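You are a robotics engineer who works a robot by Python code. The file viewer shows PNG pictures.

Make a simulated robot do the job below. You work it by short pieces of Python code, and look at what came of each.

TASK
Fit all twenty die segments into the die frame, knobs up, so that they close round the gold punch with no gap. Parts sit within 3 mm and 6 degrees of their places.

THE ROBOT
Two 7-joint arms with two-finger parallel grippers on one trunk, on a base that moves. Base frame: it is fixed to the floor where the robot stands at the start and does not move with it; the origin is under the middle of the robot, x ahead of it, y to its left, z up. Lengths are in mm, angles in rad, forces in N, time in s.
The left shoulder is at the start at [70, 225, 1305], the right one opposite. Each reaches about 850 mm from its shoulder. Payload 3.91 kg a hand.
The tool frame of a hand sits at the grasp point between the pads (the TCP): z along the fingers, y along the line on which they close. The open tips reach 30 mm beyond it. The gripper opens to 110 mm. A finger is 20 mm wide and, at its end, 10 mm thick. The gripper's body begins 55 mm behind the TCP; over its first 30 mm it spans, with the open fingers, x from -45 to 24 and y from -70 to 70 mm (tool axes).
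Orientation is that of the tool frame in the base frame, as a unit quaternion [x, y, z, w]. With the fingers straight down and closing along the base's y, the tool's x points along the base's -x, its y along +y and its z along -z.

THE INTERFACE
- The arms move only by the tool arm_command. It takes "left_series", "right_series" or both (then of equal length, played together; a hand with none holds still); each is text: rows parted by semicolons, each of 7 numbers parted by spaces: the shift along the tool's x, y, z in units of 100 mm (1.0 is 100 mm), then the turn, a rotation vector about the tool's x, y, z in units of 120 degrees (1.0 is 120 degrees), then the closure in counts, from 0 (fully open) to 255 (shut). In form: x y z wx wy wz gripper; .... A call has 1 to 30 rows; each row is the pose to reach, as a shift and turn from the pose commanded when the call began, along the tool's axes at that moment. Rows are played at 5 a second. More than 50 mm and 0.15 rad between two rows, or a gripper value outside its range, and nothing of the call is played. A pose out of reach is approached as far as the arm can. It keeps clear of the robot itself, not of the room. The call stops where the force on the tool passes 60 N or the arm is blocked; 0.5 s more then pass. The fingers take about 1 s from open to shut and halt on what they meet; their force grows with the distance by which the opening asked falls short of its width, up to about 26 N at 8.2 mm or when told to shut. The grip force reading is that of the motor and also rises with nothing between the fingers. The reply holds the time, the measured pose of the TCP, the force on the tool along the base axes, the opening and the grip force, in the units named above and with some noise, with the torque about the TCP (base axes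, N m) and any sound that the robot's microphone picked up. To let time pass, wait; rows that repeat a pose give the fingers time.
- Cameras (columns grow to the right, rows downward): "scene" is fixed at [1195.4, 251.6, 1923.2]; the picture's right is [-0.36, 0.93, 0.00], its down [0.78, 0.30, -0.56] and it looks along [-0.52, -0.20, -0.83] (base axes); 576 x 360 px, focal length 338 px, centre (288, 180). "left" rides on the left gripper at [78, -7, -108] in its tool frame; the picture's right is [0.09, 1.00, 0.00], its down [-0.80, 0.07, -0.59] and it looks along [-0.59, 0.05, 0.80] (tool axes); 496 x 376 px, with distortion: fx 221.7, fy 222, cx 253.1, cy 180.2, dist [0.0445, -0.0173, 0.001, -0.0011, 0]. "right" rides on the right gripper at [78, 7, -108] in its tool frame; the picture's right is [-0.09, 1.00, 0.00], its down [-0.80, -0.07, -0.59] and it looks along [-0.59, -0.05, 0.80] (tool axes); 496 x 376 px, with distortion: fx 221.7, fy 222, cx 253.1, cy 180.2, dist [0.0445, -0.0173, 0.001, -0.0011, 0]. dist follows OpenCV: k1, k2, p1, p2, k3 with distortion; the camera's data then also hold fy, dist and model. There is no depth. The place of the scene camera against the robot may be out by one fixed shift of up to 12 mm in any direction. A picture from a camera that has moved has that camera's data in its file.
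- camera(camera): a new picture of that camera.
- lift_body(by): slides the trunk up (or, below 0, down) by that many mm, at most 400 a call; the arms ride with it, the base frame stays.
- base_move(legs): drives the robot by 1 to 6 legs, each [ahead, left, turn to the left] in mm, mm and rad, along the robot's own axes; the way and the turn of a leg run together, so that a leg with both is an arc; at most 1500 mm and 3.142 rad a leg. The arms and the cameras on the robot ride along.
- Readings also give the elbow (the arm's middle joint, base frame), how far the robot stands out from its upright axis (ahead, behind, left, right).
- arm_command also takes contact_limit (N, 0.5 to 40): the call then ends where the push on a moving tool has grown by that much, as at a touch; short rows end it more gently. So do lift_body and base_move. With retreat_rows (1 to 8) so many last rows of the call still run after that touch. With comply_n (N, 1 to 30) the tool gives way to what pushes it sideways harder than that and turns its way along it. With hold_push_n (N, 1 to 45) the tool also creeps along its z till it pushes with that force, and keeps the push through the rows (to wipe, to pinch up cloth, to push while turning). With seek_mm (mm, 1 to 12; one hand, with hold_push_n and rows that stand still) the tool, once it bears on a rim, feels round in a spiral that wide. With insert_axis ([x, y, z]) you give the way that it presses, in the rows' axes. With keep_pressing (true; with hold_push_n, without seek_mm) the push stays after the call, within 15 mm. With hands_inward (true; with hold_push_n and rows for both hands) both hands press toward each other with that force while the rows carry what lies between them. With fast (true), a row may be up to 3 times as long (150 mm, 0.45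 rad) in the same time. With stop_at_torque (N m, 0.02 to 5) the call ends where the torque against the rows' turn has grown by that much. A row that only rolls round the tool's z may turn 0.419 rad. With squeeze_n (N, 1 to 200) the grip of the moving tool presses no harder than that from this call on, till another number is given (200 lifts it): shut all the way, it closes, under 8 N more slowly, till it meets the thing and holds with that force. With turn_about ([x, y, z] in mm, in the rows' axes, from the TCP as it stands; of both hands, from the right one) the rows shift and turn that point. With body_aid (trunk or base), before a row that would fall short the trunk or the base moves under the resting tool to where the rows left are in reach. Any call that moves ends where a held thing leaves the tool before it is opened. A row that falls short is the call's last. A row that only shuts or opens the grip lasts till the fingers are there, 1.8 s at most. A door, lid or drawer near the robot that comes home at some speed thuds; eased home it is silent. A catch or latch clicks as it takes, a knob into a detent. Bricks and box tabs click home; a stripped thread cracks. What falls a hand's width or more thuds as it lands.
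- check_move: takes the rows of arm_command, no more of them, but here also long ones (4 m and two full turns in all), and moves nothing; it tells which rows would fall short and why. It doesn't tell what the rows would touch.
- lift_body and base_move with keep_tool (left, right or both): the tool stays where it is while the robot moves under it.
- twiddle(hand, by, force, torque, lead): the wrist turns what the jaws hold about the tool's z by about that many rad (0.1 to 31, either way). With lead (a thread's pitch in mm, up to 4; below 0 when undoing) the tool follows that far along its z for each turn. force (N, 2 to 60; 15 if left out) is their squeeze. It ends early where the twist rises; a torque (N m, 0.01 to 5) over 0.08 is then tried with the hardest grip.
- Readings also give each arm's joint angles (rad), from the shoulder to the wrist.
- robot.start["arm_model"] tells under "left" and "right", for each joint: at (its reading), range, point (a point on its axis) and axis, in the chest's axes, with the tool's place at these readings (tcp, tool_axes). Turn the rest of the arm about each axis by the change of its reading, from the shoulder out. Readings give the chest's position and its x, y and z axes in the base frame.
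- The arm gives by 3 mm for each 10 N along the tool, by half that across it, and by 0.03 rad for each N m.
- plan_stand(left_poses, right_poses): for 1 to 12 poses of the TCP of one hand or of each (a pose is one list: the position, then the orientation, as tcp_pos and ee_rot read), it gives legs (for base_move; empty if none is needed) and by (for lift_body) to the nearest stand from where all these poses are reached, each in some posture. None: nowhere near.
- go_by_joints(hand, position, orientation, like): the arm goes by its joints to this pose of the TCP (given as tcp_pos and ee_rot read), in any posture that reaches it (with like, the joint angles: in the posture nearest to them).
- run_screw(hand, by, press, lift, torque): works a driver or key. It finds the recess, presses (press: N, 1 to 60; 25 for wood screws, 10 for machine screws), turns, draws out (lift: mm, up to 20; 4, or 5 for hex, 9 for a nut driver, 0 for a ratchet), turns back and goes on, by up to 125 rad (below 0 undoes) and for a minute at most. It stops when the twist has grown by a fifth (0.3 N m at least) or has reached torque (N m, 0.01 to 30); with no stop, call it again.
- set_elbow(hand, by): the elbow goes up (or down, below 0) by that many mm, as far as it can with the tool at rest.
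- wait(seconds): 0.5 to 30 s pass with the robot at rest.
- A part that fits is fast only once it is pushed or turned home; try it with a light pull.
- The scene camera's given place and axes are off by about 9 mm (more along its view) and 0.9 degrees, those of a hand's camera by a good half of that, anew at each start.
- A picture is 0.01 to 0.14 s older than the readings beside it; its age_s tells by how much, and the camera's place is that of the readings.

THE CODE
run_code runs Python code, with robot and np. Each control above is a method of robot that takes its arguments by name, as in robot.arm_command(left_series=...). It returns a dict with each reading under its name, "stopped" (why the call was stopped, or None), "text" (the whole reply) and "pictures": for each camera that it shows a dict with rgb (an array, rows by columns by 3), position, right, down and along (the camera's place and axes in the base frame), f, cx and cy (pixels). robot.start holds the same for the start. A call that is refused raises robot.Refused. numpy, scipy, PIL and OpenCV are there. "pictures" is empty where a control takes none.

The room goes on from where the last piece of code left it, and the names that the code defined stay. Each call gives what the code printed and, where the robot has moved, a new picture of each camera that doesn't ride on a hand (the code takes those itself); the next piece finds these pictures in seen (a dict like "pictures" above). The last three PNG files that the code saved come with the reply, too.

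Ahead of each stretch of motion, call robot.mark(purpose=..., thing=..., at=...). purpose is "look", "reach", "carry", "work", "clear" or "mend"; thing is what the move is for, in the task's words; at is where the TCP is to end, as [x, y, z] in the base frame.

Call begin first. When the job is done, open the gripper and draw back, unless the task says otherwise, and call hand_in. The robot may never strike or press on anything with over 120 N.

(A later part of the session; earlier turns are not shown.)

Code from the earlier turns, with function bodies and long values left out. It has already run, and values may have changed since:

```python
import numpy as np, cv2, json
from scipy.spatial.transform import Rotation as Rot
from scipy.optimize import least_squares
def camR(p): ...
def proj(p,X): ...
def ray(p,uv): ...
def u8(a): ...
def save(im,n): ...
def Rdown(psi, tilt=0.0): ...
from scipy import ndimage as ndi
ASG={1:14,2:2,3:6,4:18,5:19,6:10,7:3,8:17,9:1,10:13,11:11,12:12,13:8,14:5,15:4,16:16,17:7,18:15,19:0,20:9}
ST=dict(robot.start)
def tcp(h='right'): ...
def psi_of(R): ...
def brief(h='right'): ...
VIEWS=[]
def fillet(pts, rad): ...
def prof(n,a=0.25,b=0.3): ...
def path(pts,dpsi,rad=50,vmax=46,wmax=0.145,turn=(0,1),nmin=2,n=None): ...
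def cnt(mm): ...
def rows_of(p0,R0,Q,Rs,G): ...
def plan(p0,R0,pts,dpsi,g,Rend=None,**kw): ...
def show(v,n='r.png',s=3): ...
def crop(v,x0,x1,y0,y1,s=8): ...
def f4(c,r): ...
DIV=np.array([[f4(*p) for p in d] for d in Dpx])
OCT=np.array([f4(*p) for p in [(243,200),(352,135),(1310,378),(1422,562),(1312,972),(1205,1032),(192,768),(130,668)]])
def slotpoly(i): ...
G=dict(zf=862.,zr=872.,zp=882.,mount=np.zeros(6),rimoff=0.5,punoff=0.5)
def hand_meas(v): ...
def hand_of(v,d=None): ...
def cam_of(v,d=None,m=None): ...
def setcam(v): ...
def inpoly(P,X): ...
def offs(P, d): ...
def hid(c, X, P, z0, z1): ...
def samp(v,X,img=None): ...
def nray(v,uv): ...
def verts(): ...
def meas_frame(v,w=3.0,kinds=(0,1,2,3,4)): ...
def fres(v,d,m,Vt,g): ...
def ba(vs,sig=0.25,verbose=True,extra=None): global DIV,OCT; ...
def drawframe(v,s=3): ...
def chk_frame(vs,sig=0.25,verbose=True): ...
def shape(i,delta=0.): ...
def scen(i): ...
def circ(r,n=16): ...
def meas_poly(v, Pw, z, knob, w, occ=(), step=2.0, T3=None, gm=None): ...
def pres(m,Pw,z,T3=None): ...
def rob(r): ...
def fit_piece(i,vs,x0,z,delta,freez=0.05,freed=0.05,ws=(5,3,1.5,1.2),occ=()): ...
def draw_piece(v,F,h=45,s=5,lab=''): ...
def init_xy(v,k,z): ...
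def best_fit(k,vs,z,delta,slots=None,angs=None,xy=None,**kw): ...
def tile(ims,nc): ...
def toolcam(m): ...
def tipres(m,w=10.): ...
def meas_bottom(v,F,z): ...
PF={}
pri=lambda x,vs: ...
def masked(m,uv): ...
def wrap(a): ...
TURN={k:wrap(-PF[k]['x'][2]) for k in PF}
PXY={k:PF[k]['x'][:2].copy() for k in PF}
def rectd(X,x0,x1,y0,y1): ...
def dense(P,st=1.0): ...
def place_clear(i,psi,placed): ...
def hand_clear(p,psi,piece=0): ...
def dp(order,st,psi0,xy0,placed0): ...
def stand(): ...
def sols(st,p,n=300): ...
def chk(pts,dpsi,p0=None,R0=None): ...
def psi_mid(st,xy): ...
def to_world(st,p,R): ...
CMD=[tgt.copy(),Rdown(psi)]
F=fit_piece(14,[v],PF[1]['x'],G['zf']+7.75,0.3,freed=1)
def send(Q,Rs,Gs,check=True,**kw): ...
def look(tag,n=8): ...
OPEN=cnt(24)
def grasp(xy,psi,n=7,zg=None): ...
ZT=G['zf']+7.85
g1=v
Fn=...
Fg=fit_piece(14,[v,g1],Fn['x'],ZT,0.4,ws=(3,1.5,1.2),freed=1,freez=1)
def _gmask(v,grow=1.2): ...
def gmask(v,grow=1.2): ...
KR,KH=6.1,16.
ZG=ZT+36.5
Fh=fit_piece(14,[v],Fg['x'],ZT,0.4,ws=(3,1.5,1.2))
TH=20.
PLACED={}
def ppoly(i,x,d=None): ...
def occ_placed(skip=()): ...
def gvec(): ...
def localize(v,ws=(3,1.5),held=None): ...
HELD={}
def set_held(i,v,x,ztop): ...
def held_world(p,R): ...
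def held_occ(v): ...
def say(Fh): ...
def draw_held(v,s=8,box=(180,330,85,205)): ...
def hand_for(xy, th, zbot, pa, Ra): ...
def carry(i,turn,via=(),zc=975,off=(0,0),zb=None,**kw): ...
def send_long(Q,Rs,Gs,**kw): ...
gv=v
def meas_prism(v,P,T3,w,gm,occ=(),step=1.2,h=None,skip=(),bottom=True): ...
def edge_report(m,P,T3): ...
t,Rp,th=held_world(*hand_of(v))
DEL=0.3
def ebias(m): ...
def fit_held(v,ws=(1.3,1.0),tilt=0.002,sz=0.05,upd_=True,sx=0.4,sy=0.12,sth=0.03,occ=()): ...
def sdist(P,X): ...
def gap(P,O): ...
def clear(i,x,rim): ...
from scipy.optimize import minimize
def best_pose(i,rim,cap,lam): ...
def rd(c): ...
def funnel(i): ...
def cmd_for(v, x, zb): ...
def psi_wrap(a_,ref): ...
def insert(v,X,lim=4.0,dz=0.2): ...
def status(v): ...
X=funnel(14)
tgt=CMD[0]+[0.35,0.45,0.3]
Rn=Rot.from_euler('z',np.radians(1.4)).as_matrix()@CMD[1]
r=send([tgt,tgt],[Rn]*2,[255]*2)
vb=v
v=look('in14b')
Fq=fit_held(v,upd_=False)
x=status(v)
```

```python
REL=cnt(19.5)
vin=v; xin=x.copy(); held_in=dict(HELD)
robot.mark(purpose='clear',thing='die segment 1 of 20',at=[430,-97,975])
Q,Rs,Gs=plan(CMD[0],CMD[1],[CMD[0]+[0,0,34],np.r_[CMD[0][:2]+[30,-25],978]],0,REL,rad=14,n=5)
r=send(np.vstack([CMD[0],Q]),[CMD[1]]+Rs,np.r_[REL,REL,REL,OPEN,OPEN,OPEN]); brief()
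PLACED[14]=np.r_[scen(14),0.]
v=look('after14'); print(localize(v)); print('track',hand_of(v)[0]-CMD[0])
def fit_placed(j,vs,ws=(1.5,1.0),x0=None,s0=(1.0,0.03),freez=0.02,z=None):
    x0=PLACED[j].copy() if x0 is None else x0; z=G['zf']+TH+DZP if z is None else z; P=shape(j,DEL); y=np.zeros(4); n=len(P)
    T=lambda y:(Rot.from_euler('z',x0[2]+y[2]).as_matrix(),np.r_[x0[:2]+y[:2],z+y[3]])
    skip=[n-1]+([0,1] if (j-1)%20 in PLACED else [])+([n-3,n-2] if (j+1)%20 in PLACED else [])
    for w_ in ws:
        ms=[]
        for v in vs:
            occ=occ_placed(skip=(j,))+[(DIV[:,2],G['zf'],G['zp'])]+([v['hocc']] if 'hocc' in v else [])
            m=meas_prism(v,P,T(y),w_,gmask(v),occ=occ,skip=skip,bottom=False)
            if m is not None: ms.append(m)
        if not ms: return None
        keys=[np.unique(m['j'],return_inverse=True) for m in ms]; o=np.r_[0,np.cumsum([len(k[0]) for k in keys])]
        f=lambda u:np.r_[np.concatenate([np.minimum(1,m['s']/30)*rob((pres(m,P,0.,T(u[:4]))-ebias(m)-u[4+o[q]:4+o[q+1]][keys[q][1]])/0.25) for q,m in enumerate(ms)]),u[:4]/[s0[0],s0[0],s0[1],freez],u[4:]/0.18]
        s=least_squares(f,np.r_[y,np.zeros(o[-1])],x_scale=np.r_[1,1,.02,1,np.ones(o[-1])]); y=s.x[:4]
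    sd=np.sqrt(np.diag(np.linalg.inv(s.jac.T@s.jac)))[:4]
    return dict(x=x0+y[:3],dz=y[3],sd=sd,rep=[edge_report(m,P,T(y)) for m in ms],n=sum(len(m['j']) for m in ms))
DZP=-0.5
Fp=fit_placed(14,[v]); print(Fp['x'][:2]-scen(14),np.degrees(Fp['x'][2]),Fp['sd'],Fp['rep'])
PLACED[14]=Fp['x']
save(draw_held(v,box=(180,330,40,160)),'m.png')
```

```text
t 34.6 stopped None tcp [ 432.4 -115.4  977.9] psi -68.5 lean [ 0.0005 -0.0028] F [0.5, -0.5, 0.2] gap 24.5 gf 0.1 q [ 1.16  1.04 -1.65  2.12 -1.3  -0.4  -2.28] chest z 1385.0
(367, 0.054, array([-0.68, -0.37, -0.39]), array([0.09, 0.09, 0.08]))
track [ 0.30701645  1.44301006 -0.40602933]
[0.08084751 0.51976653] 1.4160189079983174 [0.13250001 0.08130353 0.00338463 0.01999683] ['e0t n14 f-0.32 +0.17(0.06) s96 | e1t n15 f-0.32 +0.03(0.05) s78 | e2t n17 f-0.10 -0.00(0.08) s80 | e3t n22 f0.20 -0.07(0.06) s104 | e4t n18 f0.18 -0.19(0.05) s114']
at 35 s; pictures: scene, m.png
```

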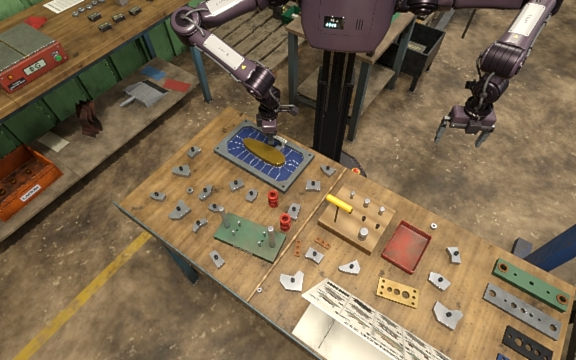

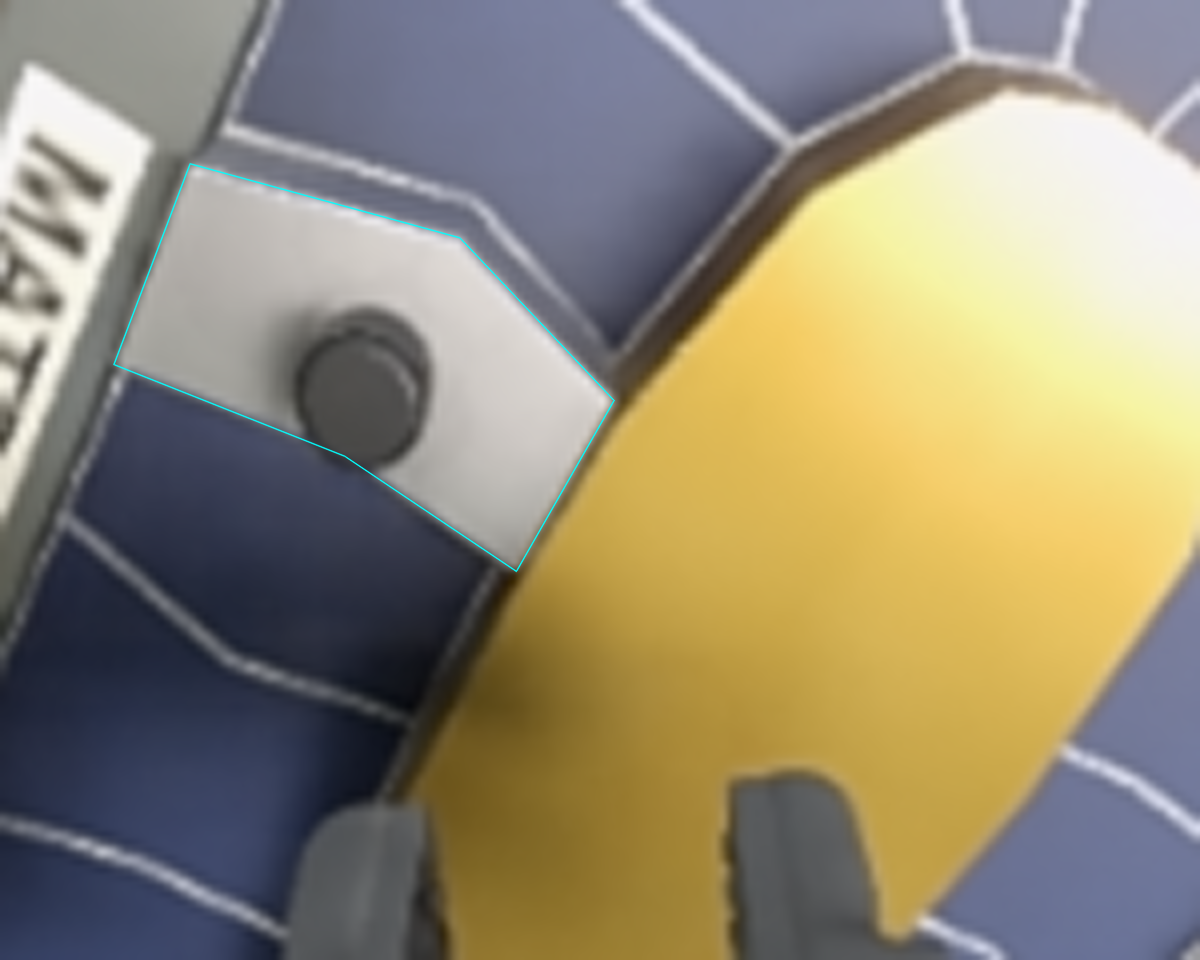

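```python
def visq(i,psi):
    # how well the held segment's pose can be seen when the hand stands at yaw psi over place i
    v=dict(toolcam(G['mount'])); v['gap']=12.8
    if 'GM128' not in globals(): globals()['GM128']=gmask(v)
    Rh=Rdown(psi); P=shape(i,DEL); Rw=Rh.T; tw=np.array([0,0,36.5]); c=Rw.T@(v['position']-tw)
    x,y=P.T; sg=np.sign((x*np.roll(y,-1)-np.roll(x,-1)*y).sum()); H=np.zeros((3,3)); ty=Rh[:2,1]; H[:2,:2]+=np.outer(ty,ty)/0.15**2+np.eye(2); H[2,2]+=1/0.03**2
    for j in range(len(P)):
        pa,pb=P[j],P[(j+1)%len(P)]; Ln=np.linalg.norm(pb-pa); e=(pb-pa)/Ln; n=sg*np.array([e[1],-e[0]]); f=(c[:2]-pa)@n/c[2]
        if 0.02<f<=0.13 or Ln<4: continue
        for z in ((0,-TH) if f>0.13 else (0,)):
            X=pa+e*np.linspace(1.5,Ln-1.5,max(2,int(Ln/1.2)))[:,None]; X3=np.c_[X,np.full(len(X),z)]
            ok=~hid(c,X3,circ(8),3,17)
            for o in (-1.2,0,1.2): ok&=~masked(GM128,proj(v,(X3+np.r_[n,0]*o)@Rw.T+tw))
            X=X[ok]
            if len(X)<2: continue
            J=np.c_[np.tile(n,(len(X),1)),X[:,0]*n[1]-X[:,1]*n[0]]; C=np.eye(len(X))*0.25**2+0.15**2
            H+=J.T@np.linalg.solve(C,J)
    sd=np.sqrt(np.diag(np.linalg.inv(H))); return np.hypot(sd[0],sd[1]),np.degrees(sd[2])
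from functools import lru_cache
@lru_cache(None)
def vq(i,deg): return visq(i,np.radians(deg))
def dp(order,st,psi0,xy0,placed0,cmin=2.5):
    A=np.arange(-60,420,5); placed=list(placed0); back=[]; prev=np.array([psi0]); pc=np.array([0.]); pxy=np.array(xy0)
    for k in order:
        i=ASG[k]; m1,g1=psi_mid(st,PXY[k]); m2,g2=psi_mid(st,scen(i)); S_=[]
        for dg in A:
            p2=np.radians(dg)
            if abs(p2-m2)>2.65: continue
            c2=place_clear(i,p2,placed)
            if c2<cmin: continue
            q=vq(i,int(dg%360))
            for t in (TURN[k],TURN[k]-np.sign(TURN[k])*2*np.pi):
                p1=p2-t
                if abs(p1-m1)>2.65 or abs(t)>3.7: continue
                c1=min(hand_clear(np.r_[PXY[k],912],p1),hand_clear(np.r_[PXY[k]-15*Rdown(p1)[:2,0],975],p1))
                if c1<15: continue
                S_.append((p1,p2,max(abs(t)/0.125,(np.linalg.norm(PXY[k]-scen(i))+100)/36)+max(0,5-c2)*1.5+max(0,30-c1)*0.2+30*q[0]+25*q[1],c1,c2,*q))
        S_=np.array(S_)
        C=pc[:,None]+np.maximum(np.abs(S_[None,:,0]-prev[:,None])/0.125,(np.linalg.norm(PXY[k]-pxy)+60)/36)+0.5*np.abs(S_[None,:,0]-prev[:,None])+S_[None,:,2]
        back.append((k,S_,C.argmin(0),g1,g2)); pc=C.min(0); prev=S_[:,1]; pxy=scen(i); placed.append(i)
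    j=pc.argmin(); tot=pc[j]; out=[]
    for k,S_,b_,g1,g2 in back[::-1]: out.append((k,*S_[j],g1,g2)); j=b_[j]
    return tot,out[::-1]
PSI=np.radians(291.5)
print(vq(14,290),vq(14,260),vq(14,350))
def showdp(order,st=None,psi=None,xy=None,**kw):
    tot,out=dp(order,st or stand(),PSI if psi is None else psi,CMD[0][:2] if xy is None else xy,list(PLACED),**kw); print('cost',round(tot))
    for o in out: print(o[0],ASG[o[0]],np.round(np.degrees(o[1:3])),[round(float(z),2) for z in o[4:]])
    return {o[0]:(o[1],o[2]) for o in out}
for order in ([10,12,11,6,13,9,2,7],[10,12,11,6,9,2,7,13],[10,12,11,6,2,7,9,13],[10,12,11,6,7,2,9,13],[10,12,11,6,13,7,2,9]): showdp(order)
```

```text
(np.float64(0.1844464590540149), np.float64(0.24321096706174222)) (np.float64(0.12317641259540295), np.float64(0.2223341995375626)) (np.float64(0.1523385767193943), np.float64(0.32889452266606695))
cost 314
10 13 [272.  80.] [58.74, 3.29, 0.12, 0.21, 0.41, 0.41]
12 12 [146.  30.] [43.43, 5.97, 0.11, 0.11, 0.4, 0.37]
11 11 [ 11. 185.] [16.82, 7.44, 0.14, 0.19, 0.36, 0.35]
6 10 [256.  80.] [49.07, 9.24, 0.12, 0.12, 0.42, 0.35]
13 8 [151. -20.] [103.0, 8.73, 0.12, 0.17, 0.39, 0.48]
9 1 [-2. 30.] [86.49, 5.28, 0.11, 0.14, 0.42, 0.42]
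2 2 [ 25. 205.] [286.6, 4.19, 0.12, 0.15, 0.51, 0.43]
7 3 [185.  75.] [16.42, 2.56, 0.12, 0.22, 0.43, 0.43]
cost 315
10 13 [272.  80.] [58.74, 3.29, 0.12, 0.21, 0.41, 0.41]
12 12 [146.  30.] [43.43, 5.97, 0.11, 0.11, 0.4, 0.37]
11 11 [  6. 180.] [17.4, 8.18, 0.13, 0.19, 0.36, 0.35]
6 10 [216.  40.] [51.62, 5.51, 0.13, 0.14, 0.42, 0.35]
9 1 [-2. 30.] [86.49, 5.28, 0.11, 0.14, 0.42, 0.42]
2 2 [ 25. 205.] [286.6, 4.19, 0.12, 0.15, 0.51, 0.43]
7 3 [185.  75.] [16.42, 2.56, 0.12, 0.22, 0.43, 0.43]
13 8 [151. -20.] [103.0, 8.73, 0.12, 0.17, 0.39, 0.48]
cost 306
10 13 [272.  80.] [58.74, 3.29, 0.12, 0.21, 0.41, 0.41]
12 12 [146.  30.] [43.43, 5.97, 0.11, 0.11, 0.4, 0.37]
11 11 [  6. 180.] [17.4, 8.18, 0.13, 0.19, 0.36, 0.35]
6 10 [246.  70.] [50.81, 8.9, 0.12, 0.12, 0.42, 0.35]
2 2 [ 20. 200.] [281.94, 5.04, 0.12, 0.15, 0.51, 0.43]
7 3 [185.  75.] [16.42, 2.56, 0.12, 0.22, 0.43, 0.43]
9 1 [ 98. 130.] [94.13, 4.66, 0.12, 0.13, 0.42, 0.42]
13 8 [151. -20.] [103.0, 8.73, 0.12, 0.17, 0.39, 0.48]
cost 315
10 13 [272.  80.] [58.74, 3.29, 0.12, 0.21, 0.41, 0.41]
12 12 [146.  30.] [43.43, 5.97, 0.11, 0.11, 0.4, 0.37]
11 11 [ 11. 185.] [16.82, 7.44, 0.14, 0.19, 0.36, 0.35]
6 10 [261.  85.] [52.17, 9.67, 0.12, 0.13, 0.42, 0.35]
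7 3 [185.  75.] [16.42, 2.56, 0.12, 0.22, 0.43, 0.43]
2 2 [ 30. 210.] [292.04, 3.48, 0.12, 0.15, 0.51, 0.43]
9 1 [178. 210.] [56.33, 5.28, 0.12, 0.13, 0.42, 0.42]
13 8 [196.  25.] [81.51, 8.04, 0.13, 0.15, 0.39, 0.48]
cost 315
10 13 [272.  80.] [58.74, 3.29, 0.12, 0.21, 0.41, 0.41]
12 12 [146.  30.] [43.43, 5.97, 0.11, 0.11, 0.4, 0.37]
11 11 [  1. 175.] [17.19, 8.66, 0.13, 0.19, 0.36, 0.35]
6 10 [101. 285.] [74.47, 9.81, 0.12, 0.14, 0.42, 0.35]
13 8 [296. 125.] [113.4, 10.83, 0.13, 0.15, 0.39, 0.48]
7 3 [185.  75.] [16.42, 2.56, 0.12, 0.22, 0.43, 0.43]
2 2 [ 30. 210.] [292.04, 3.48, 0.12, 0.15, 0.51, 0.43]
9 1 [178. 210.] [56.33, 5.28, 0.12, 0.13, 0.42, 0.42]
at 35 s; pictures: none, as the robot has not moved
```

```python
YAW=showdp([10,12,11,6,2,7,9,13])
NUM={1:1}
def name(k):
    NUM.setdefault(k,len(NUM)+1); return 'die segment %d of 20'%NUM[k]
def pclear(Q,Rs,piece=0): return min(hand_clear(q,psi_of(R),piece) for q,R in zip(Q,Rs))
def cur_psi():
    global PSI
    PSI=psi_wrap(psi_of(CMD[1]),PSI); return PSI
def approach(k,release=True,via=(),zh=975,back=15,turn=None,dry=False):
    global PSI
    p1=YAW[k][0]; d=p1-cur_psi(); tgt=np.r_[PXY[k]-back*Rdown(p1)[:2,0],zh]
    pts=([CMD[0]+[0,0,55]] if release else [])+[np.array(p,float) for p in via]+[tgt]
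    Q,Rs,Gs=plan(CMD[0],CMD[1],pts,d,OPEN,rad=([28] if release else [])+[70]*len(via),turn=turn or ((0.0,1.0) if not release else (0.001,1.0)))
    if release:
        # no turning till the tips are above the knobs
        n0=len(Q)
        for n_ in range(n0,n0+8):
            t0=2.6/n_
            Q,Rs,Gs=plan(CMD[0],CMD[1],pts,d,OPEN,rad=[28]+[70]*len(via),turn=turn or (t0,1.0),n=n_)
            st_=np.abs(wrap(np.diff([psi_of(CMD[1])]+[psi_of(R) for R in Rs])))
            if st_.max()<=0.147: break
        low=Q[:,2]<CMD[0][2]+18; Gs=np.where(np.r_[True,low[:-1]],REL,OPEN)
        lat=np.linalg.norm(Q[low,:2]-CMD[0][:2],axis=1).max(); assert lat<1.0,lat
        Q=np.vstack([CMD[0],Q]); Rs=[CMD[1]]+Rs; Gs=np.r_[REL,Gs]
    c=pclear(Q,Rs); print('approach rows',len(Q),'clear',round(c,1),'turn',round(np.degrees(d)))
    if dry: return Q,Rs,Gs
    assert c>12
    if release:
        robot.mark(purpose='clear',thing=LASTNAME,at=np.round(Q[2]).tolist())
        send(Q[:1],Rs[:1],Gs[:1]); Q,Rs,Gs=Q[1:],Rs[1:],Gs[1:]
    robot.mark(purpose='reach',thing=name(k),at=[*PXY[k].round().tolist(),round(ZG)])
    r=send_long(Q,Rs,Gs); PSI=p1; brief()
    return r
def fit_knob(v,x,z):
    # centre of the knob from its dark outline
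    c=v['position']; kn=x[:2].copy(); t=(c[2]-z)/(c[2]-z-KH+0.5); u=(kn-c[:2]); u/=np.linalg.norm(u); a0=np.arctan2(u[1],u[0])
    pts=[]
    for a_ in a0+np.radians(np.arange(-90,91,10)):
        n=np.array([np.cos(a_),np.sin(a_)]); rr=np.linspace(3.5,10,53); X=np.c_[kn+rr[:,None]*n,np.full(53,z+KH-0.5)]
        y=samp(v,X)[0][:,0]; g=np.gradient(ndi.gaussian_filter1d(y,2)); k=np.argmax(g[2:-2])+2
        if g[k]>1.5: pts.append(X[k,:2])
    pts=np.array(pts); s=least_squares(lambda q:np.r_[rob((np.linalg.norm(pts-q[:2],axis=1)-q[2])/0.3),(q[2]-6.4)/0.1],np.r_[kn,6.4]); return s.x[:2]-kn,len(pts)
def hover_fit(k):
    i=ASG[k]; v=look('hov%d'%k); loc=localize(v) if np.linalg.norm(PXY[k]-[445,-140])<330 else None
    x0=np.r_[PXY[k],-TURN[k]]; best=None
    for dx in ((0,0),(4,0),(-4,0),(0,4),(0,-4)):
        F=fit_piece(i,[v],x0+[*dx,0],ZT,0.3,ws=(6,4,2,1.3),freed=0.3)
        if F and (best is None or F['inl']>best['inl']): best=F
        if best and best['inl']>0.85: break
    F=best; Ff=fit_piece(i,[v],F['x'][:3]+[0,0,np.pi],ZT,0.3,ws=(6,4,2,1.3))
    kn=fit_knob(v,F['x'],ZT)
    print('hover fit',k,np.round(F['x'][:2],1),'moved',np.round(F['x'][:2]-PXY[k],1),'turn',round(np.degrees(wrap(-F['x'][2])),1),'inset %.2f inl %.2f (flipped %.2f) n %d'%(F['x'][4],F['inl'],Ff['inl'] if Ff else 0,F['n']),'knob',np.round(kn[0],2),kn[1],'loc',loc)
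    PXY[k]=F['x'][:2].copy(); TURN[k]=psi_wrap(-F['x'][2],TURN[k]); PF[k]=F; F['kn']=kn[0]
    save(draw_piece(v,F,s=6,h=50),'h.png'); return v,F
r=approach(10,release=False)
v,F=hover_fit(10)
```

```text
cost 306
10 13 [272.  80.] [58.74, 3.29, 0.12, 0.21, 0.41, 0.41]
12 12 [146.  30.] [43.43, 5.97, 0.11, 0.11, 0.4, 0.37]
11 11 [  6. 180.] [17.4, 8.18, 0.13, 0.19, 0.36, 0.35]
6 10 [246.  70.] [50.81, 8.9, 0.12, 0.12, 0.42, 0.35]
2 2 [ 20. 200.] [281.94, 5.04, 0.12, 0.15, 0.51, 0.43]
7 3 [185.  75.] [16.42, 2.56, 0.12, 0.22, 0.43, 0.43]
9 1 [ 98. 130.] [94.13, 4.66, 0.12, 0.13, 0.42, 0.42]
13 8 [151. -20.] [103.0, 8.73, 0.12, 0.17, 0.39, 0.48]
approach rows 6 clear 71.5 turn -20
t 36.3 stopped None tcp [ 640.7 -123.1  974.8] psi -88.4 lean [-0.0014 -0.0014] F [-0.5, 0.1, 0.3] gap 24.5 gf 0.1 q [ 1.27  0.73 -1.58  1.28 -1.31 -0.16 -2.44] chest z 1387.2
hover fit 10 [ 638.9 -111.4] moved [-0.5 -1.9] turn 169.1 inset 0.31 inl 1.00 (flipped 0.49) n 72 knob [-0.01 -0.19] 19 loc (407, 0.073, array([ 0.37, -0.55, -0.19]), array([0.1 , 0.11, 0.16]))
at 36 s; pictures: scene, h.png
```

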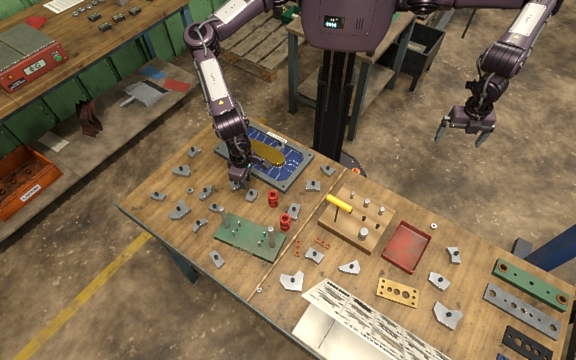

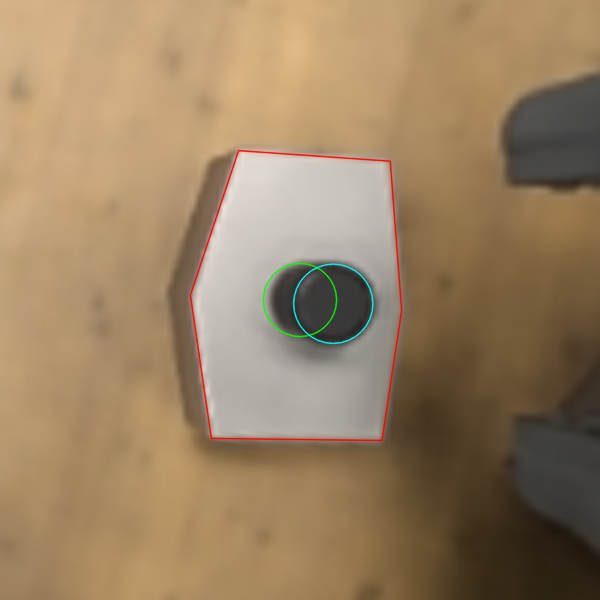

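```python
def grasp(xy,psi,n=6,sq=12):
    tgt=np.r_[xy,ZG]
    Q,Rs,Gs=plan(CMD[0],CMD[1],[tgt+[0,0,30],tgt],wrap(psi-psi_of(CMD[1])),OPEN,rad=15,n=n)
    Q=np.vstack([Q,Q[-1],Q[-1]]); Rs=Rs+[Rs[-1]]*2; Gs=np.r_[Gs,OPEN,255]
    return send(Q,Rs,Gs,squeeze_n=sq)
def fuse_cmd(v,mean=(0,0,-0.2),sd=0.5):
    p,R=hand_meas(v); w=0.45**2/(0.45**2+sd**2); v['hm']=(p+w*(v['cmd'][0]+mean-p),R); setcam(v)
def pick(k,F,sq=12):
    global GV
    i=ASG[k]; kn=F['kn'] if np.linalg.norm(F['kn'])>0.8 else 0
    r=grasp(F['x'][:2]+kn,cur_psi(),sq=sq); brief()
    assert 10<ST['right_finger_gap']<15,'no knob between the fingers'
    v=look('grip%d'%k); fuse_cmd(v); loc=localize(v) if np.linalg.norm(PXY[k]-[445,-140])<280 else None
    set_held(i,v,F['x'],ZT); t0=HELD['t'].copy()
    ky=(hand_of(v)[1].T@np.r_[np.zeros(2)+kn,0])[1]; HELD['t'][1]=KY-ky
    Fq=fit_held(v,ws=(2,1.3,1.0),sx=0.8,sy=0.2,sth=0.012); say(Fq); print(Fq['rep']); print('in hand',np.round(HELD['t'],2),'before',np.round(t0,2),'loc',loc,'track',np.round(hand_of(v)[0]-CMD[0],2))
    save(draw_held(v),'g.png'); GV=v; return Fq
KY=-0.25
Fq=pick(10,F)
```

```text
t 38.8 stopped None tcp [ 640.9 -110.5  914. ] psi -88.4 lean [-0.0057 -0.0001] F [-0.1, 0.1, -0.6] gap 12.6 gf 11.3 q [ 1.18  0.63 -1.62  1.13 -1.18 -0.16 -2.49] chest z 1387.2
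held shift [0.05 0.12 0.  ] deg [-0.04  0.   -0.19] n 103 / 103 med 0.17 inl 0.92 sd [0.1  0.08] 0.2
e0b n20 f0.41 -0.35(0.09) s43 | e0t n20 f0.41 -0.07(0.11) s80 | e1b n21 f0.41 -0.30(0.08) s47 | e1t n21 f0.41 -0.04(0.11) s74 | e2t n11 f-0.17 +0.73(0.39) s16 | e5t n10 f-0.19 -0.02(0.09) s52
in hand [-1.28 -0.13 37.49] before [-1.33 -1.07 37.49] loc (175, 0.066, array([0.31, 0.9 , 0.63]), array([0.11, 0.11, 0.19])) track [1.23 1.26 0.99]
at 39 s; pictures: scene, g.png
```

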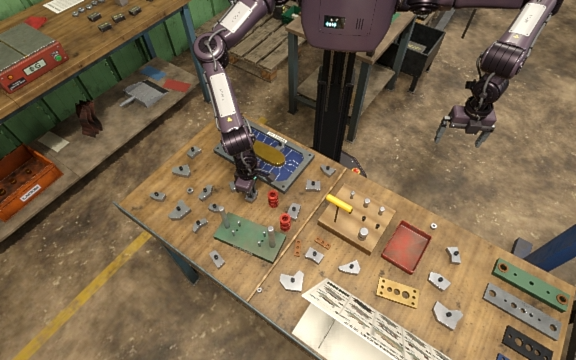

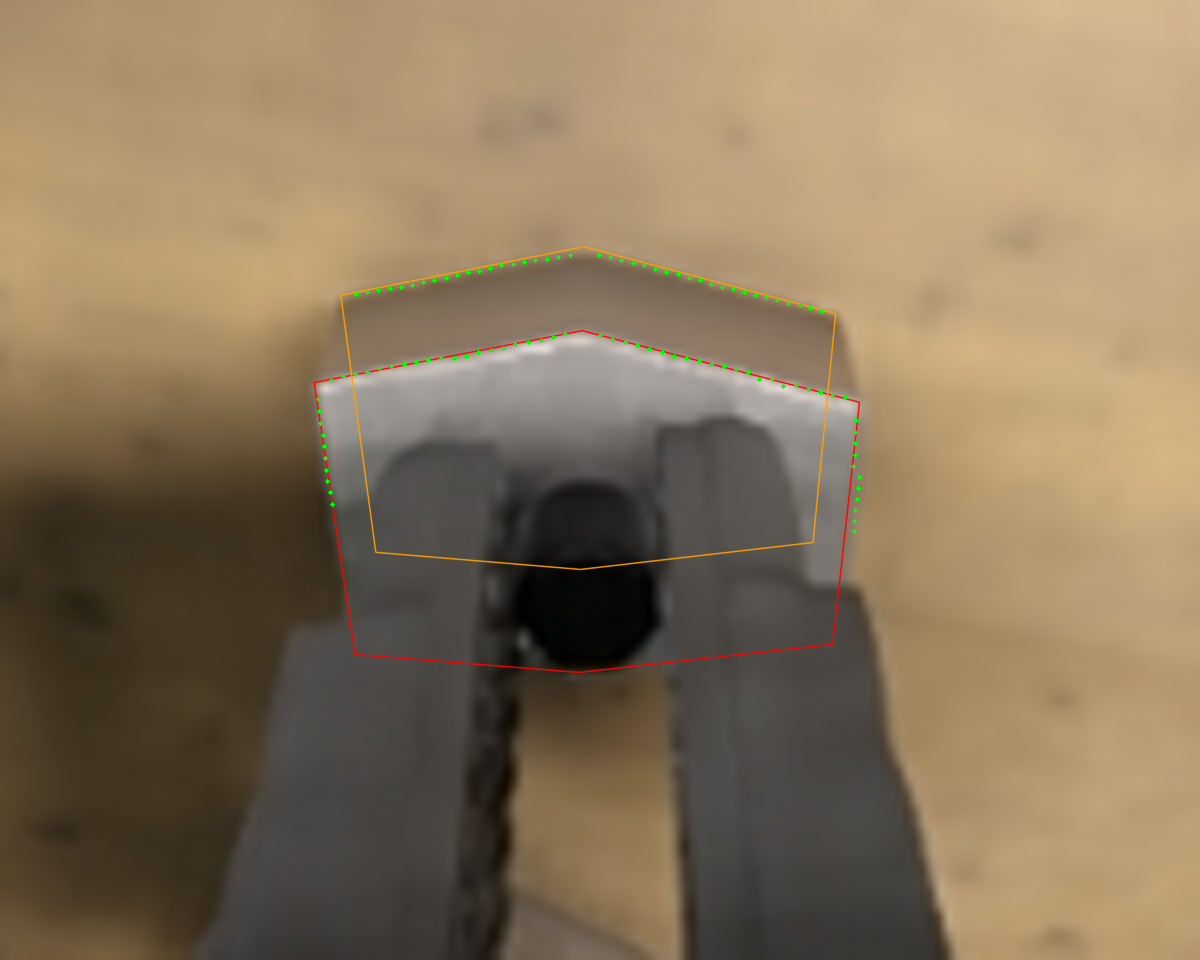

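```python
def path(pts,dpsi,rad=50,vmax=46,wmax=0.147,turn=(0,1),nmin=2,n=None):
    P=fillet(pts,rad); d=np.r_[0,np.cumsum(np.linalg.norm(np.diff(P,axis=0),axis=1))]
    N=n or nmin; ra=float(np.clip(0.28/max(abs(dpsi),1e-3),0.08,0.25)); pf=np.r_[0,prof(200,ra,ra)]
    while True:
        s=prof(N); Q=np.stack([np.interp(s*d[-1],d,P[:,i]) for i in range(3)],1)
        t=np.clip((np.arange(1,N+1)/N-turn[0])/(turn[1]-turn[0]),0,1)
        f=np.interp(t,np.linspace(0,1,201),pf)
        if n or (np.linalg.norm(np.diff(np.vstack([P[0],Q]),axis=0),axis=1).max()<=vmax and np.abs(np.diff(np.r_[0,f])*dpsi).max()<=wmax): return Q,f
        N+=1
def carry(k,via=(),zc=978,dry=False,turn=None):
    global PSI,X,LASTNAME
    i=ASG[k]; X=funnel(i); zb=G['zp']+4.0
    pa,Ra=CMD[0],CMD[1]; t,Rp,th0=held_world(pa,Ra); d=psi_wrap(X[0][2]-th0,YAW[k][1]-YAW[k][0])
    tgt,_=hand_for(X[0][:2],X[0][2],zb,pa,Ra)
    pts=[np.r_[pa[:2],via[0][2] if via else zc]]+[np.array(p,float) for p in via]+[np.r_[tgt[:2],zc],tgt+[0,0,1.2]]
    for n_ in range(8,60):
        tr=turn or (1.6/n_,1-1.5/n_)
        Q,Rs,Gs=plan(CMD[0],CMD[1],pts,d,255,rad=[35]+[70]*len(via)+[15],turn=tr,n=n_)
        st_=np.abs(wrap(np.diff([psi_of(CMD[1])]+[psi_of(R) for R in Rs])))
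        if st_.max()<=0.147 and np.linalg.norm(np.diff(np.vstack([CMD[0],Q]),axis=0),axis=1).max()<=42: break
    Q=np.vstack([Q,tgt]); Rs=Rs+[Rs[-1]]; Gs=np.r_[Gs,255]
    rp=np.linalg.norm(shape(i),axis=1).max(); c=pclear(Q,Rs,rp*0.85)
    # underside against knobs in the frame and on the bench
    dk=999
    for q,R in zip(Q,Rs):
        t,Rp,th=held_world(q,R); P=ppoly(i,np.r_[t[:2],th])
        for xy,zt in [(x[:2],G['zf']+36.5) for x in PLACED.values()]+[(PXY[kk],ZT+16.5) for kk in PXY if ASG[kk] not in PLACED and kk!=k]:
            dk=min(dk,np.hypot(max(0,sdist(P,xy[None])[0]-6.5),max(0,t[2]-TH-zt)))
    print('carry rows',len(Q),'turn',round(np.degrees(d)),'clear',round(c,1),'knobs',round(dk,1),'fingers',round(place_clear(i,cur_psi()+d,PLACED),1))
    if dry: return Q,Rs,Gs
    assert c>10 and dk>1.0
    LASTNAME=name(k); robot.mark(purpose='carry',thing=LASTNAME,at=[*scen(i).round().tolist(),925])
    p_=cur_psi(); r=send_long(Q,Rs,Gs); PSI=p_+d; brief(); return r
def above(k,refit=True):
    global VAB
    i=ASG[k]; v=look('above%d'%i); print('loc',localize(v,held=held_occ(v))); v['hocc']=held_occ(v)
    for j in ((i-1)%20,(i+1)%20):
        if j in PLACED and refit:
            Fp=fit_placed(j,[v],s0=(0.4,0.012))
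            if Fp: print('  neighbour',j,'was',np.round(PLACED[j][:2]-scen(j),2),round(np.degrees(PLACED[j][2]),2),'seen',np.round(Fp['x'][:2]-scen(j),2),round(np.degrees(Fp['x'][2]),2),'sd',np.round(Fp['sd'][:2],2),round(np.degrees(Fp['sd'][2]),2),Fp['rep']); PLACED[j]=Fp['x']
    Fq=fit_held(v,sx=0.2,sy=0.1,sth=0.008); say(Fq); print(Fq['rep']); status(v)
    save(draw_held(v),'m.png'); VAB=v; return v
r=carry(10); v=above(10)
```

```text
funnel [-1.72 -1.08] 0.21 {'punch': 1.82, 14: 1.84}
  funnel [-0.22 -0.3 ] 0.0 {'punch': 0.55, 14: 0.83, 'rim': 0.56}
  funnel [-0.1  -0.07] 0.0 {'punch': 0.49, 14: 0.59, 'rim': 0.62}
carry rows 29 turn -190 clear 44.0 knobs 6.3 fingers 3.1
t 44.9 stopped None tcp [ 393.8 -120.6  953.9] psi 81.1 lean [-0.0015 -0.0013] F [0.1, 0.5, -2.8] gap 12.6 gf 10.8 q [ 0.97  1.07 -1.58  2.16 -1.25 -0.53  1.36] chest z 1387.9
loc (275, 0.053, array([-0.35,  0.19,  0.39]), array([0.09, 0.08, 0.14]))
held shift [-0.21  0.06 -0.02] deg [-0.05  0.02 -0.11] n 91 / 103 med 0.29 inl 0.73 sd [0.07 0.08] 0.26
e0b n14 f0.41 -0.05(0.10) s14 | e0t n19 f0.41 -0.32(0.15) s49 | e1b n21 f0.41 +0.00(0.07) s21 | e1t n16 f0.41 -0.38(0.15) s15 | e2t n11 f-0.17 +0.48(0.14) s98 | e5t n10 f-0.19 +0.40(0.24) s26
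piece off [-1.56  0.39] deg -0.04 underside above floor 28.58 tilt [ 0.0082 -0.0012] {'punch': 2.0, 14: 0.29, 'rim': -0.92} | track [0.31 1.34 0.88] [-2.4  3.3 -2.3]
at 45 s; pictures: scene, m.png
```

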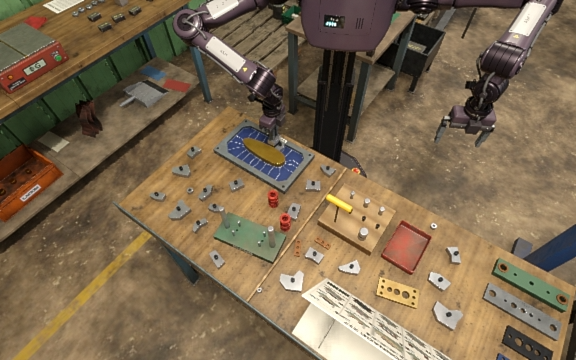

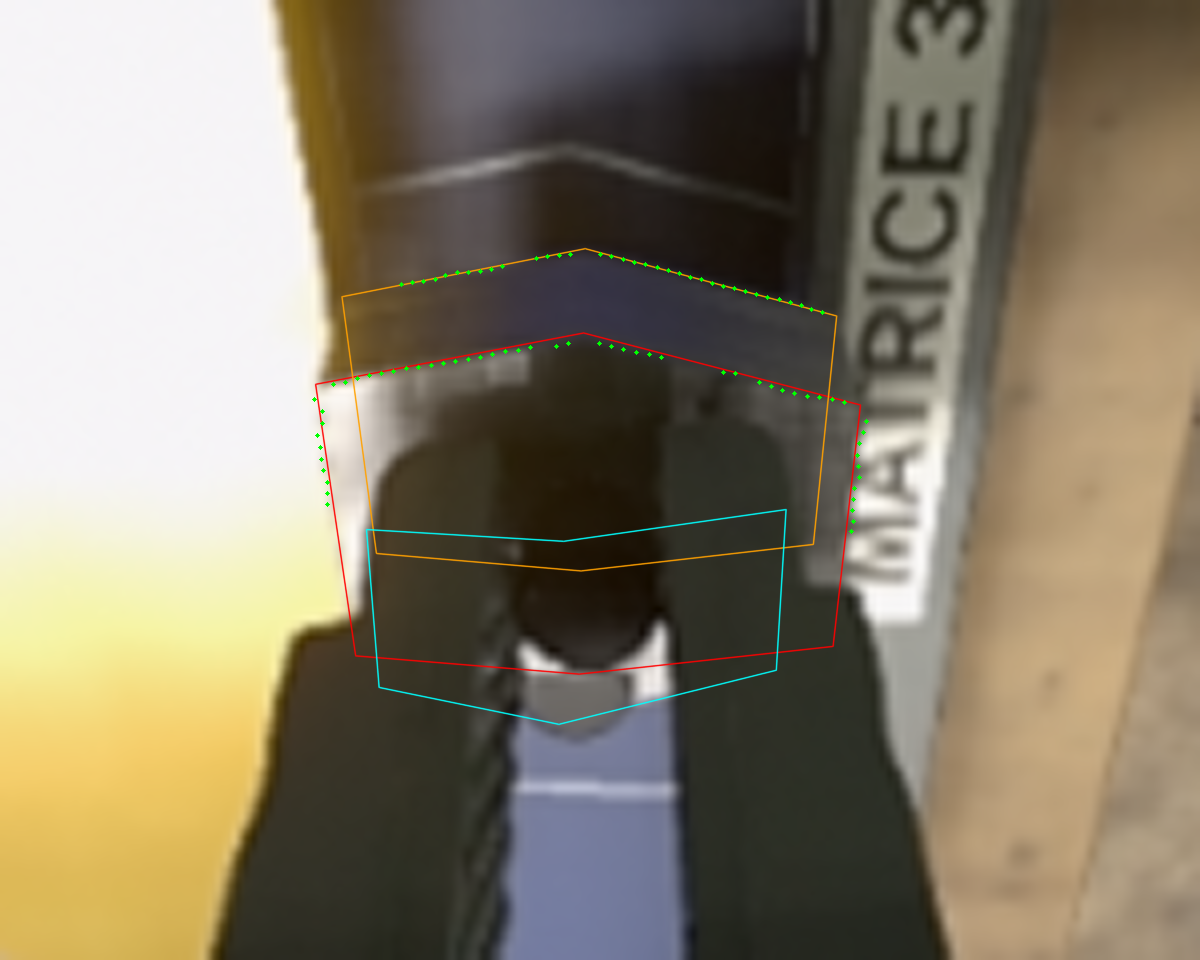

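```python
def go_prof(v,prof_,lim,grip=255):
    C=[cmd_for(v,x,G['zf']+a_) for a_,x in prof_]
    return send([c[0] for c in C],[c[1] for c in C],[grip]*len(C),contact_limit=lim)
def height(v): return held_world(*hand_of(v))[0][2]-TH-G['zf']
def stage1(v,X,lim=4.5):
    x1,x2,x3=X; h=height(v)
    return go_prof(v,[(h-0.7,x1),(25.4,x1),(23.4,x1),(21.2,x1),(19,x1),(16.5,(x1+x2)/2),(14.3,x2),(13.5,x2)],lim)
def stage2(v,X,lim=5,dz=0.7):
    x1,x2,x3=X; h=height(v)
    return go_prof(v,[(h-0.8,x2),(11,x2),(9,x2),(6,(x2+x3)/2),(3,x3),(0.8,x3),(-dz,x3),(-dz,x3)],lim)
def check(tag):
    v=look(tag); loc=localize(v,held=held_occ(v)); v['hocc']=held_occ(v); print(tag,'F',ST['right_ft_force'],'loc',loc); x=status(v); return v,x
r=stage1(v,X); v,x=check('mid13')
if r['stopped'] is None:
    r=stage2(v,X); v,x=check('in13')
    Fq=fit_held(v,upd_=False,sx=0.2,sy=0.1,sth=0.008); say(Fq); print(Fq['rep'])
save(draw_held(v),'m.png') if 'held' in v else None
```

```text
mid13 F [0.4, -0.4, -2.1] loc (250, 0.064, array([-0.24,  0.1 , -0.02]), array([0.08, 0.07, 0.12]))
piece off [-0.61 -1.37] deg 0.03 underside above floor 12.13 tilt [ 0.0087 -0.0014] {'punch': 0.71, 14: 1.95, 'rim': 0.46} | track [-0.05  0.25 -0.49] [-2.2  3.8 -1.8]
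in13 F [-0.7, 0.9, -3.0] loc (238, 0.067, array([-0.4 ,  0.97, -0.42]), array([0.07, 0.06, 0.12]))
piece off [0.67 1.17] deg 0.01 underside above floor 0.26 tilt [ 0.0075 -0.0019] {'punch': -0.02, 14: -0.15, 'rim': 1.05} | track [0.68 1.47 0.47] [-1.7  2.7 -1.7]
held shift [-0.01  0.1   0.  ] deg [-0.01  0.01 -0.09] n 65 / 103 med 0.14 inl 0.82 sd [0.07 0.09] 0.25
e0b n5 f0.41 +1.03(0.02) s36 | e0t n18 f0.41 -0.25(0.08) s69 | e1b n4 f0.41 +1.00(0.43) s19 | e1t n17 f0.41 -0.13(0.31) s19 | e2t n11 f-0.17 +0.14(0.06) s29 | e5t n10 f-0.19 -0.04(0.03) s129
at 49 s; pictures: scene, m.png
```

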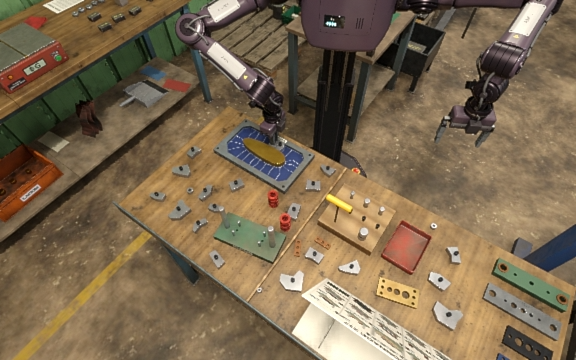

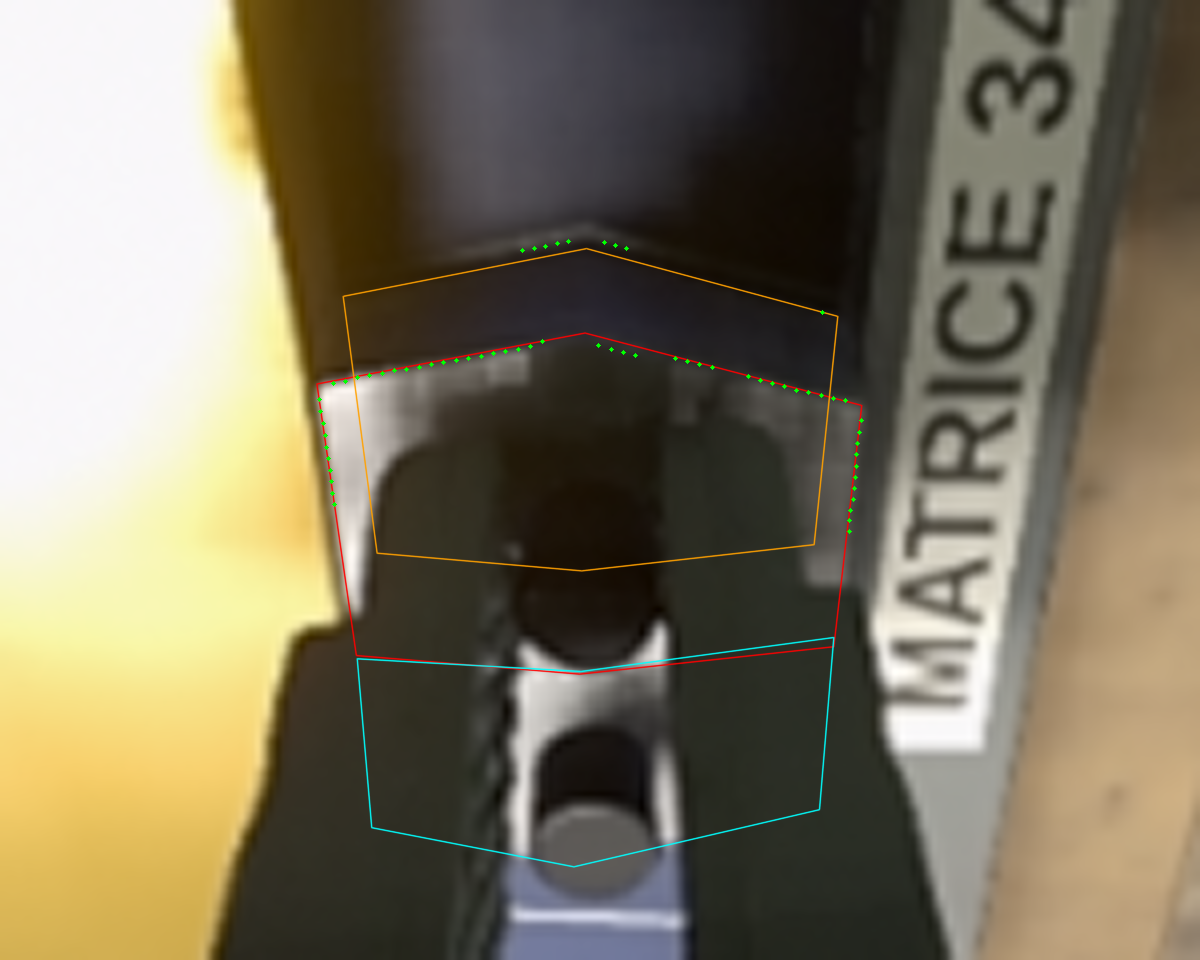

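```python
def settle(v,X,gain=0.8,dz=0.9,lim=6):
    t,Rp,th=held_world(*hand_of(v)); x=np.r_[t[:2],th]; xt=x+gain*(X[2]-x); h=height(v)
    return go_prof(v,[((h-dz)/2,xt),(-dz,xt)],lim)
r=settle(v,X); v,x=check('set13'); t_=ST['time']
robot.mark(purpose='clear',thing=LASTNAME,at=np.round(CMD[0]+[0,0,40]).tolist())
send([CMD[0]],[CMD[1]],[REL]); v2=look('rel13'); print(localize(v2,held=held_occ(v2)),ST['time']-t_,ST['right_finger_gap'],ST['right_ft_force']); print('track',hand_of(v2)[0]-CMD[0])
PLACED[13]=x.copy()
Fp=fit_placed(13,[v2],s0=(0.5,0.012)); print(Fp['x'][:2]-scen(13),np.degrees(Fp['x'][2]),Fp['sd'],Fp['rep'])
for w in VIEWS[8:]:
    if 'cmd' in w and w.get('fm') is not None: print(w['tag'],np.round(hand_of(w)[0]-w['cmd'][0],2),'tcp noise',np.round(w['tcp'][0]-hand_of(w)[0],2),np.round(w['q'],3))
```

```text
set13 F [0.5, -0.2, -3.4] loc (234, 0.066, array([-0.53,  0.51, -0.44]), array([0.07, 0.06, 0.13]))
piece off [ 0.03 -0.36] deg 0.02 underside above floor -1.00 tilt [ 0.0067 -0.0011] {'punch': 0.3, 14: 0.87, 'rim': 0.81} | track [0.62 0.97 0.37] [-2.5  1.8 -1.4]
(239, 0.074, array([-0.51,  0.52, -0.34]), array([0.07, 0.06, 0.12])) 0.7999999999999972 19.5 [-0.8, 0.2, 0.6]
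track [ 0.80156075  1.34477105 -0.00961044]
[-0.33003075 -0.66905193] -0.21986397501155772 [0.14969    0.11007592 0.0050909  0.01999676] ['e0t n20 f0.41 -0.19(0.13) s63 | e1t n17 f0.40 +0.18(0.19) s11 | e2t n3 f-0.18 +0.04(0.02) s34']
hov1 [-0.49  0.43 -0.19] tcp noise [ 0.04 -0.36  0.09] [ 1.082  1.927 -1.77   2.14  -0.915 -0.194 -1.234]
grip1 [-0.66  0.71  0.36] tcp noise [ 0.08 -0.32 -0.16] [ 0.991  1.696 -1.885  1.936 -0.693 -0.213 -1.239]
hov1b [-0.13 -0.33 -0.15] tcp noise [ 0.22 -0.06  0.65] [ 1.051  1.646 -1.751  1.841 -0.883 -0.136 -1.22 ]
pre1 [-0.14  1.46  0.27] tcp noise [ 0.14 -1.46 -0.27] [ 1.004  1.581 -1.782  1.782 -0.799 -0.141 -1.223]
grip1b [ 0.13  0.11 -0.26] tcp noise [-0.01 -0.26  0.17] [ 1.005  1.585 -1.775  1.784 -0.813 -0.136 -1.222]
above14 [0.65 0.49 0.11] tcp noise [-0.08 -2.01  0.35] [ 1.103  0.955 -1.7    2.121 -1.255 -0.494 -2.169]
in14 [ 0.07 -0.08 -0.47] tcp noise [ 0.28 -1.    0.05] [ 1.051  0.935 -1.73   2.056 -1.171 -0.539 -2.253]
in14b [-0.07 -0.06 -0.83] tcp noise [ 0.27 -0.96  0.01] [ 1.052  0.932 -1.731  2.054 -1.173 -0.539 -2.272]
after14 [ 0.31  1.44 -0.41] tcp noise [ 0.79 -0.47  0.31] [ 1.161  1.042 -1.648  2.122 -1.3   -0.401 -2.279]
hov10 [1.42 0.7  0.3 ] tcp noise [-0.56  0.64 -0.5 ] [ 1.272  0.731 -1.576  1.279 -1.306 -0.155 -2.438]
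grip10 [1.23 1.26 0.99] tcp noise [ 0.76 -0.4   0.32] [ 1.182  0.628 -1.62   1.126 -1.182 -0.161 -2.494]
above13 [0.31 1.34 0.88] tcp noise [ 0.38 -0.47 -0.87] [ 0.969  1.073 -1.581  2.162 -1.255 -0.531  1.365]
mid13 [-0.05  0.25 -0.49] tcp noise [ 0.1  -0.8  -0.12] [ 0.937  1.066 -1.593  2.119 -1.201 -0.552  1.311]
in13 [0.68 1.47 0.47] tcp noise [ 0.87 -1.13  1.16] [ 0.918  1.045 -1.602  2.084 -1.169 -0.565  1.286]
set13 [0.62 0.97 0.37] tcp noise [ 0.65 -0.73  0.82] [ 0.915  1.051 -1.604  2.084 -1.162 -0.567  1.278]
rel13 [ 0.8   1.34 -0.01] tcp noise [ 0.67 -0.81  0.7 ] [ 0.915  1.049 -1.604  2.08  -1.162 -0.567  1.278]
at 50 s; pictures: scene
```

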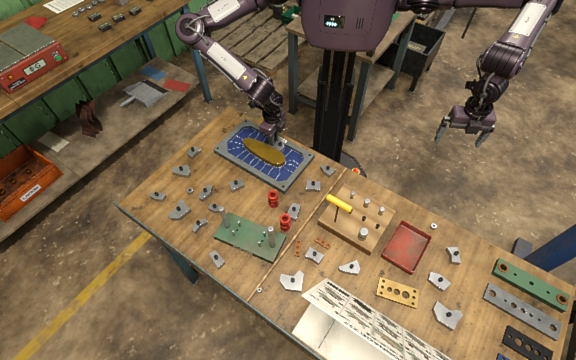

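```python
PLACED[13]=(x+Fp['x'])/2
def approach(k,via=(),zh=975,back=15,turn=None,dry=False,rise=True):
    global PSI
    p1=YAW[k][0]; d=p1-cur_psi(); tgt=np.r_[PXY[k]-back*Rdown(p1)[:2,0],zh]
    pts=([CMD[0]+[0,0,58]] if rise else [])+[np.array(p,float) for p in via]+[tgt]
    for n_ in range(5,60):
        Q,Rs,Gs=plan(CMD[0],CMD[1],pts,d,OPEN,rad=([36] if rise else [])+[70]*len(via),turn=turn or ((2.0/n_ if rise else 0.),1.0),n=n_)
        st_=np.abs(wrap(np.diff([psi_of(CMD[1])]+[psi_of(R) for R in Rs])))
        dq=np.linalg.norm(np.diff(np.vstack([CMD[0],Q]),axis=0),axis=1)
        if st_.max()<=0.147 and dq.max()<=44 and (not rise or dq[:2].sum()<=34): break
    if rise:
        low=Q[:,2]<CMD[0][2]+19; Gs=np.where(np.r_[True,low[:-1]],REL,OPEN)
        lat=np.linalg.norm(Q[low,:2]-CMD[0][:2],axis=1).max(); assert lat<1.0,lat
        tw=max(abs(wrap(psi_of(R)-psi_of(CMD[1]))) for R,l in zip(Rs,low) if l); assert tw<0.12,tw
    c=pclear(Q,Rs); print('approach rows',len(Q),'clear',round(c,1),'turn',round(np.degrees(d)))
    if dry: return Q,Rs,Gs
    assert c>12
    robot.mark(purpose='reach',thing=name(k),at=[*PXY[k].round().tolist(),round(ZG)])
    r=send_long(Q,Rs,Gs); PSI=p1; brief()
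    return r
def refit_placed(v,js=None):
    for j in (js or list(PLACED)):
        Fp=fit_placed(j,[v],s0=(0.4,0.012))
        if Fp and Fp['n']>12:
            print('  placed',j,'was',np.round(PLACED[j][:2]-scen(j),2),round(np.degrees(PLACED[j][2]),2),'seen',np.round(Fp['x'][:2]-scen(j),2),round(np.degrees(Fp['x'][2]),2),'sd',np.round(Fp['sd'][:2],2),round(np.degrees(Fp['sd'][2]),2),'n',Fp['n']); PLACED[j]=Fp['x']
r=approach(12); v,F=hover_fit(12)
refit_placed(v); save(drawframe(v),'r.png')
```

```text
approach rows 12 clear 49.0 turn 65
t 52.9 stopped None tcp [513.2  93.  975.5] psi 146.2 lean [-0.0032  0.0031] F [0.1, 0.3, 0.0] gap 24.3 gf 0.0 q [ 1.42  0.27 -1.86  1.49 -1.23 -0.12  0.45] chest z 1388.7
hover fit 12 [524.7  83.2] moved [ 0.5 -0.9] turn -116.0 inset 0.26 inl 0.99 (flipped 0.39) n 90 knob [-0.03 -0.01] 19 loc (191, 0.06, array([-0.39,  0.18, -0.51]), array([0.15, 0.14, 0.25]))
at 53 s; pictures: scene, h.png, r.png
```

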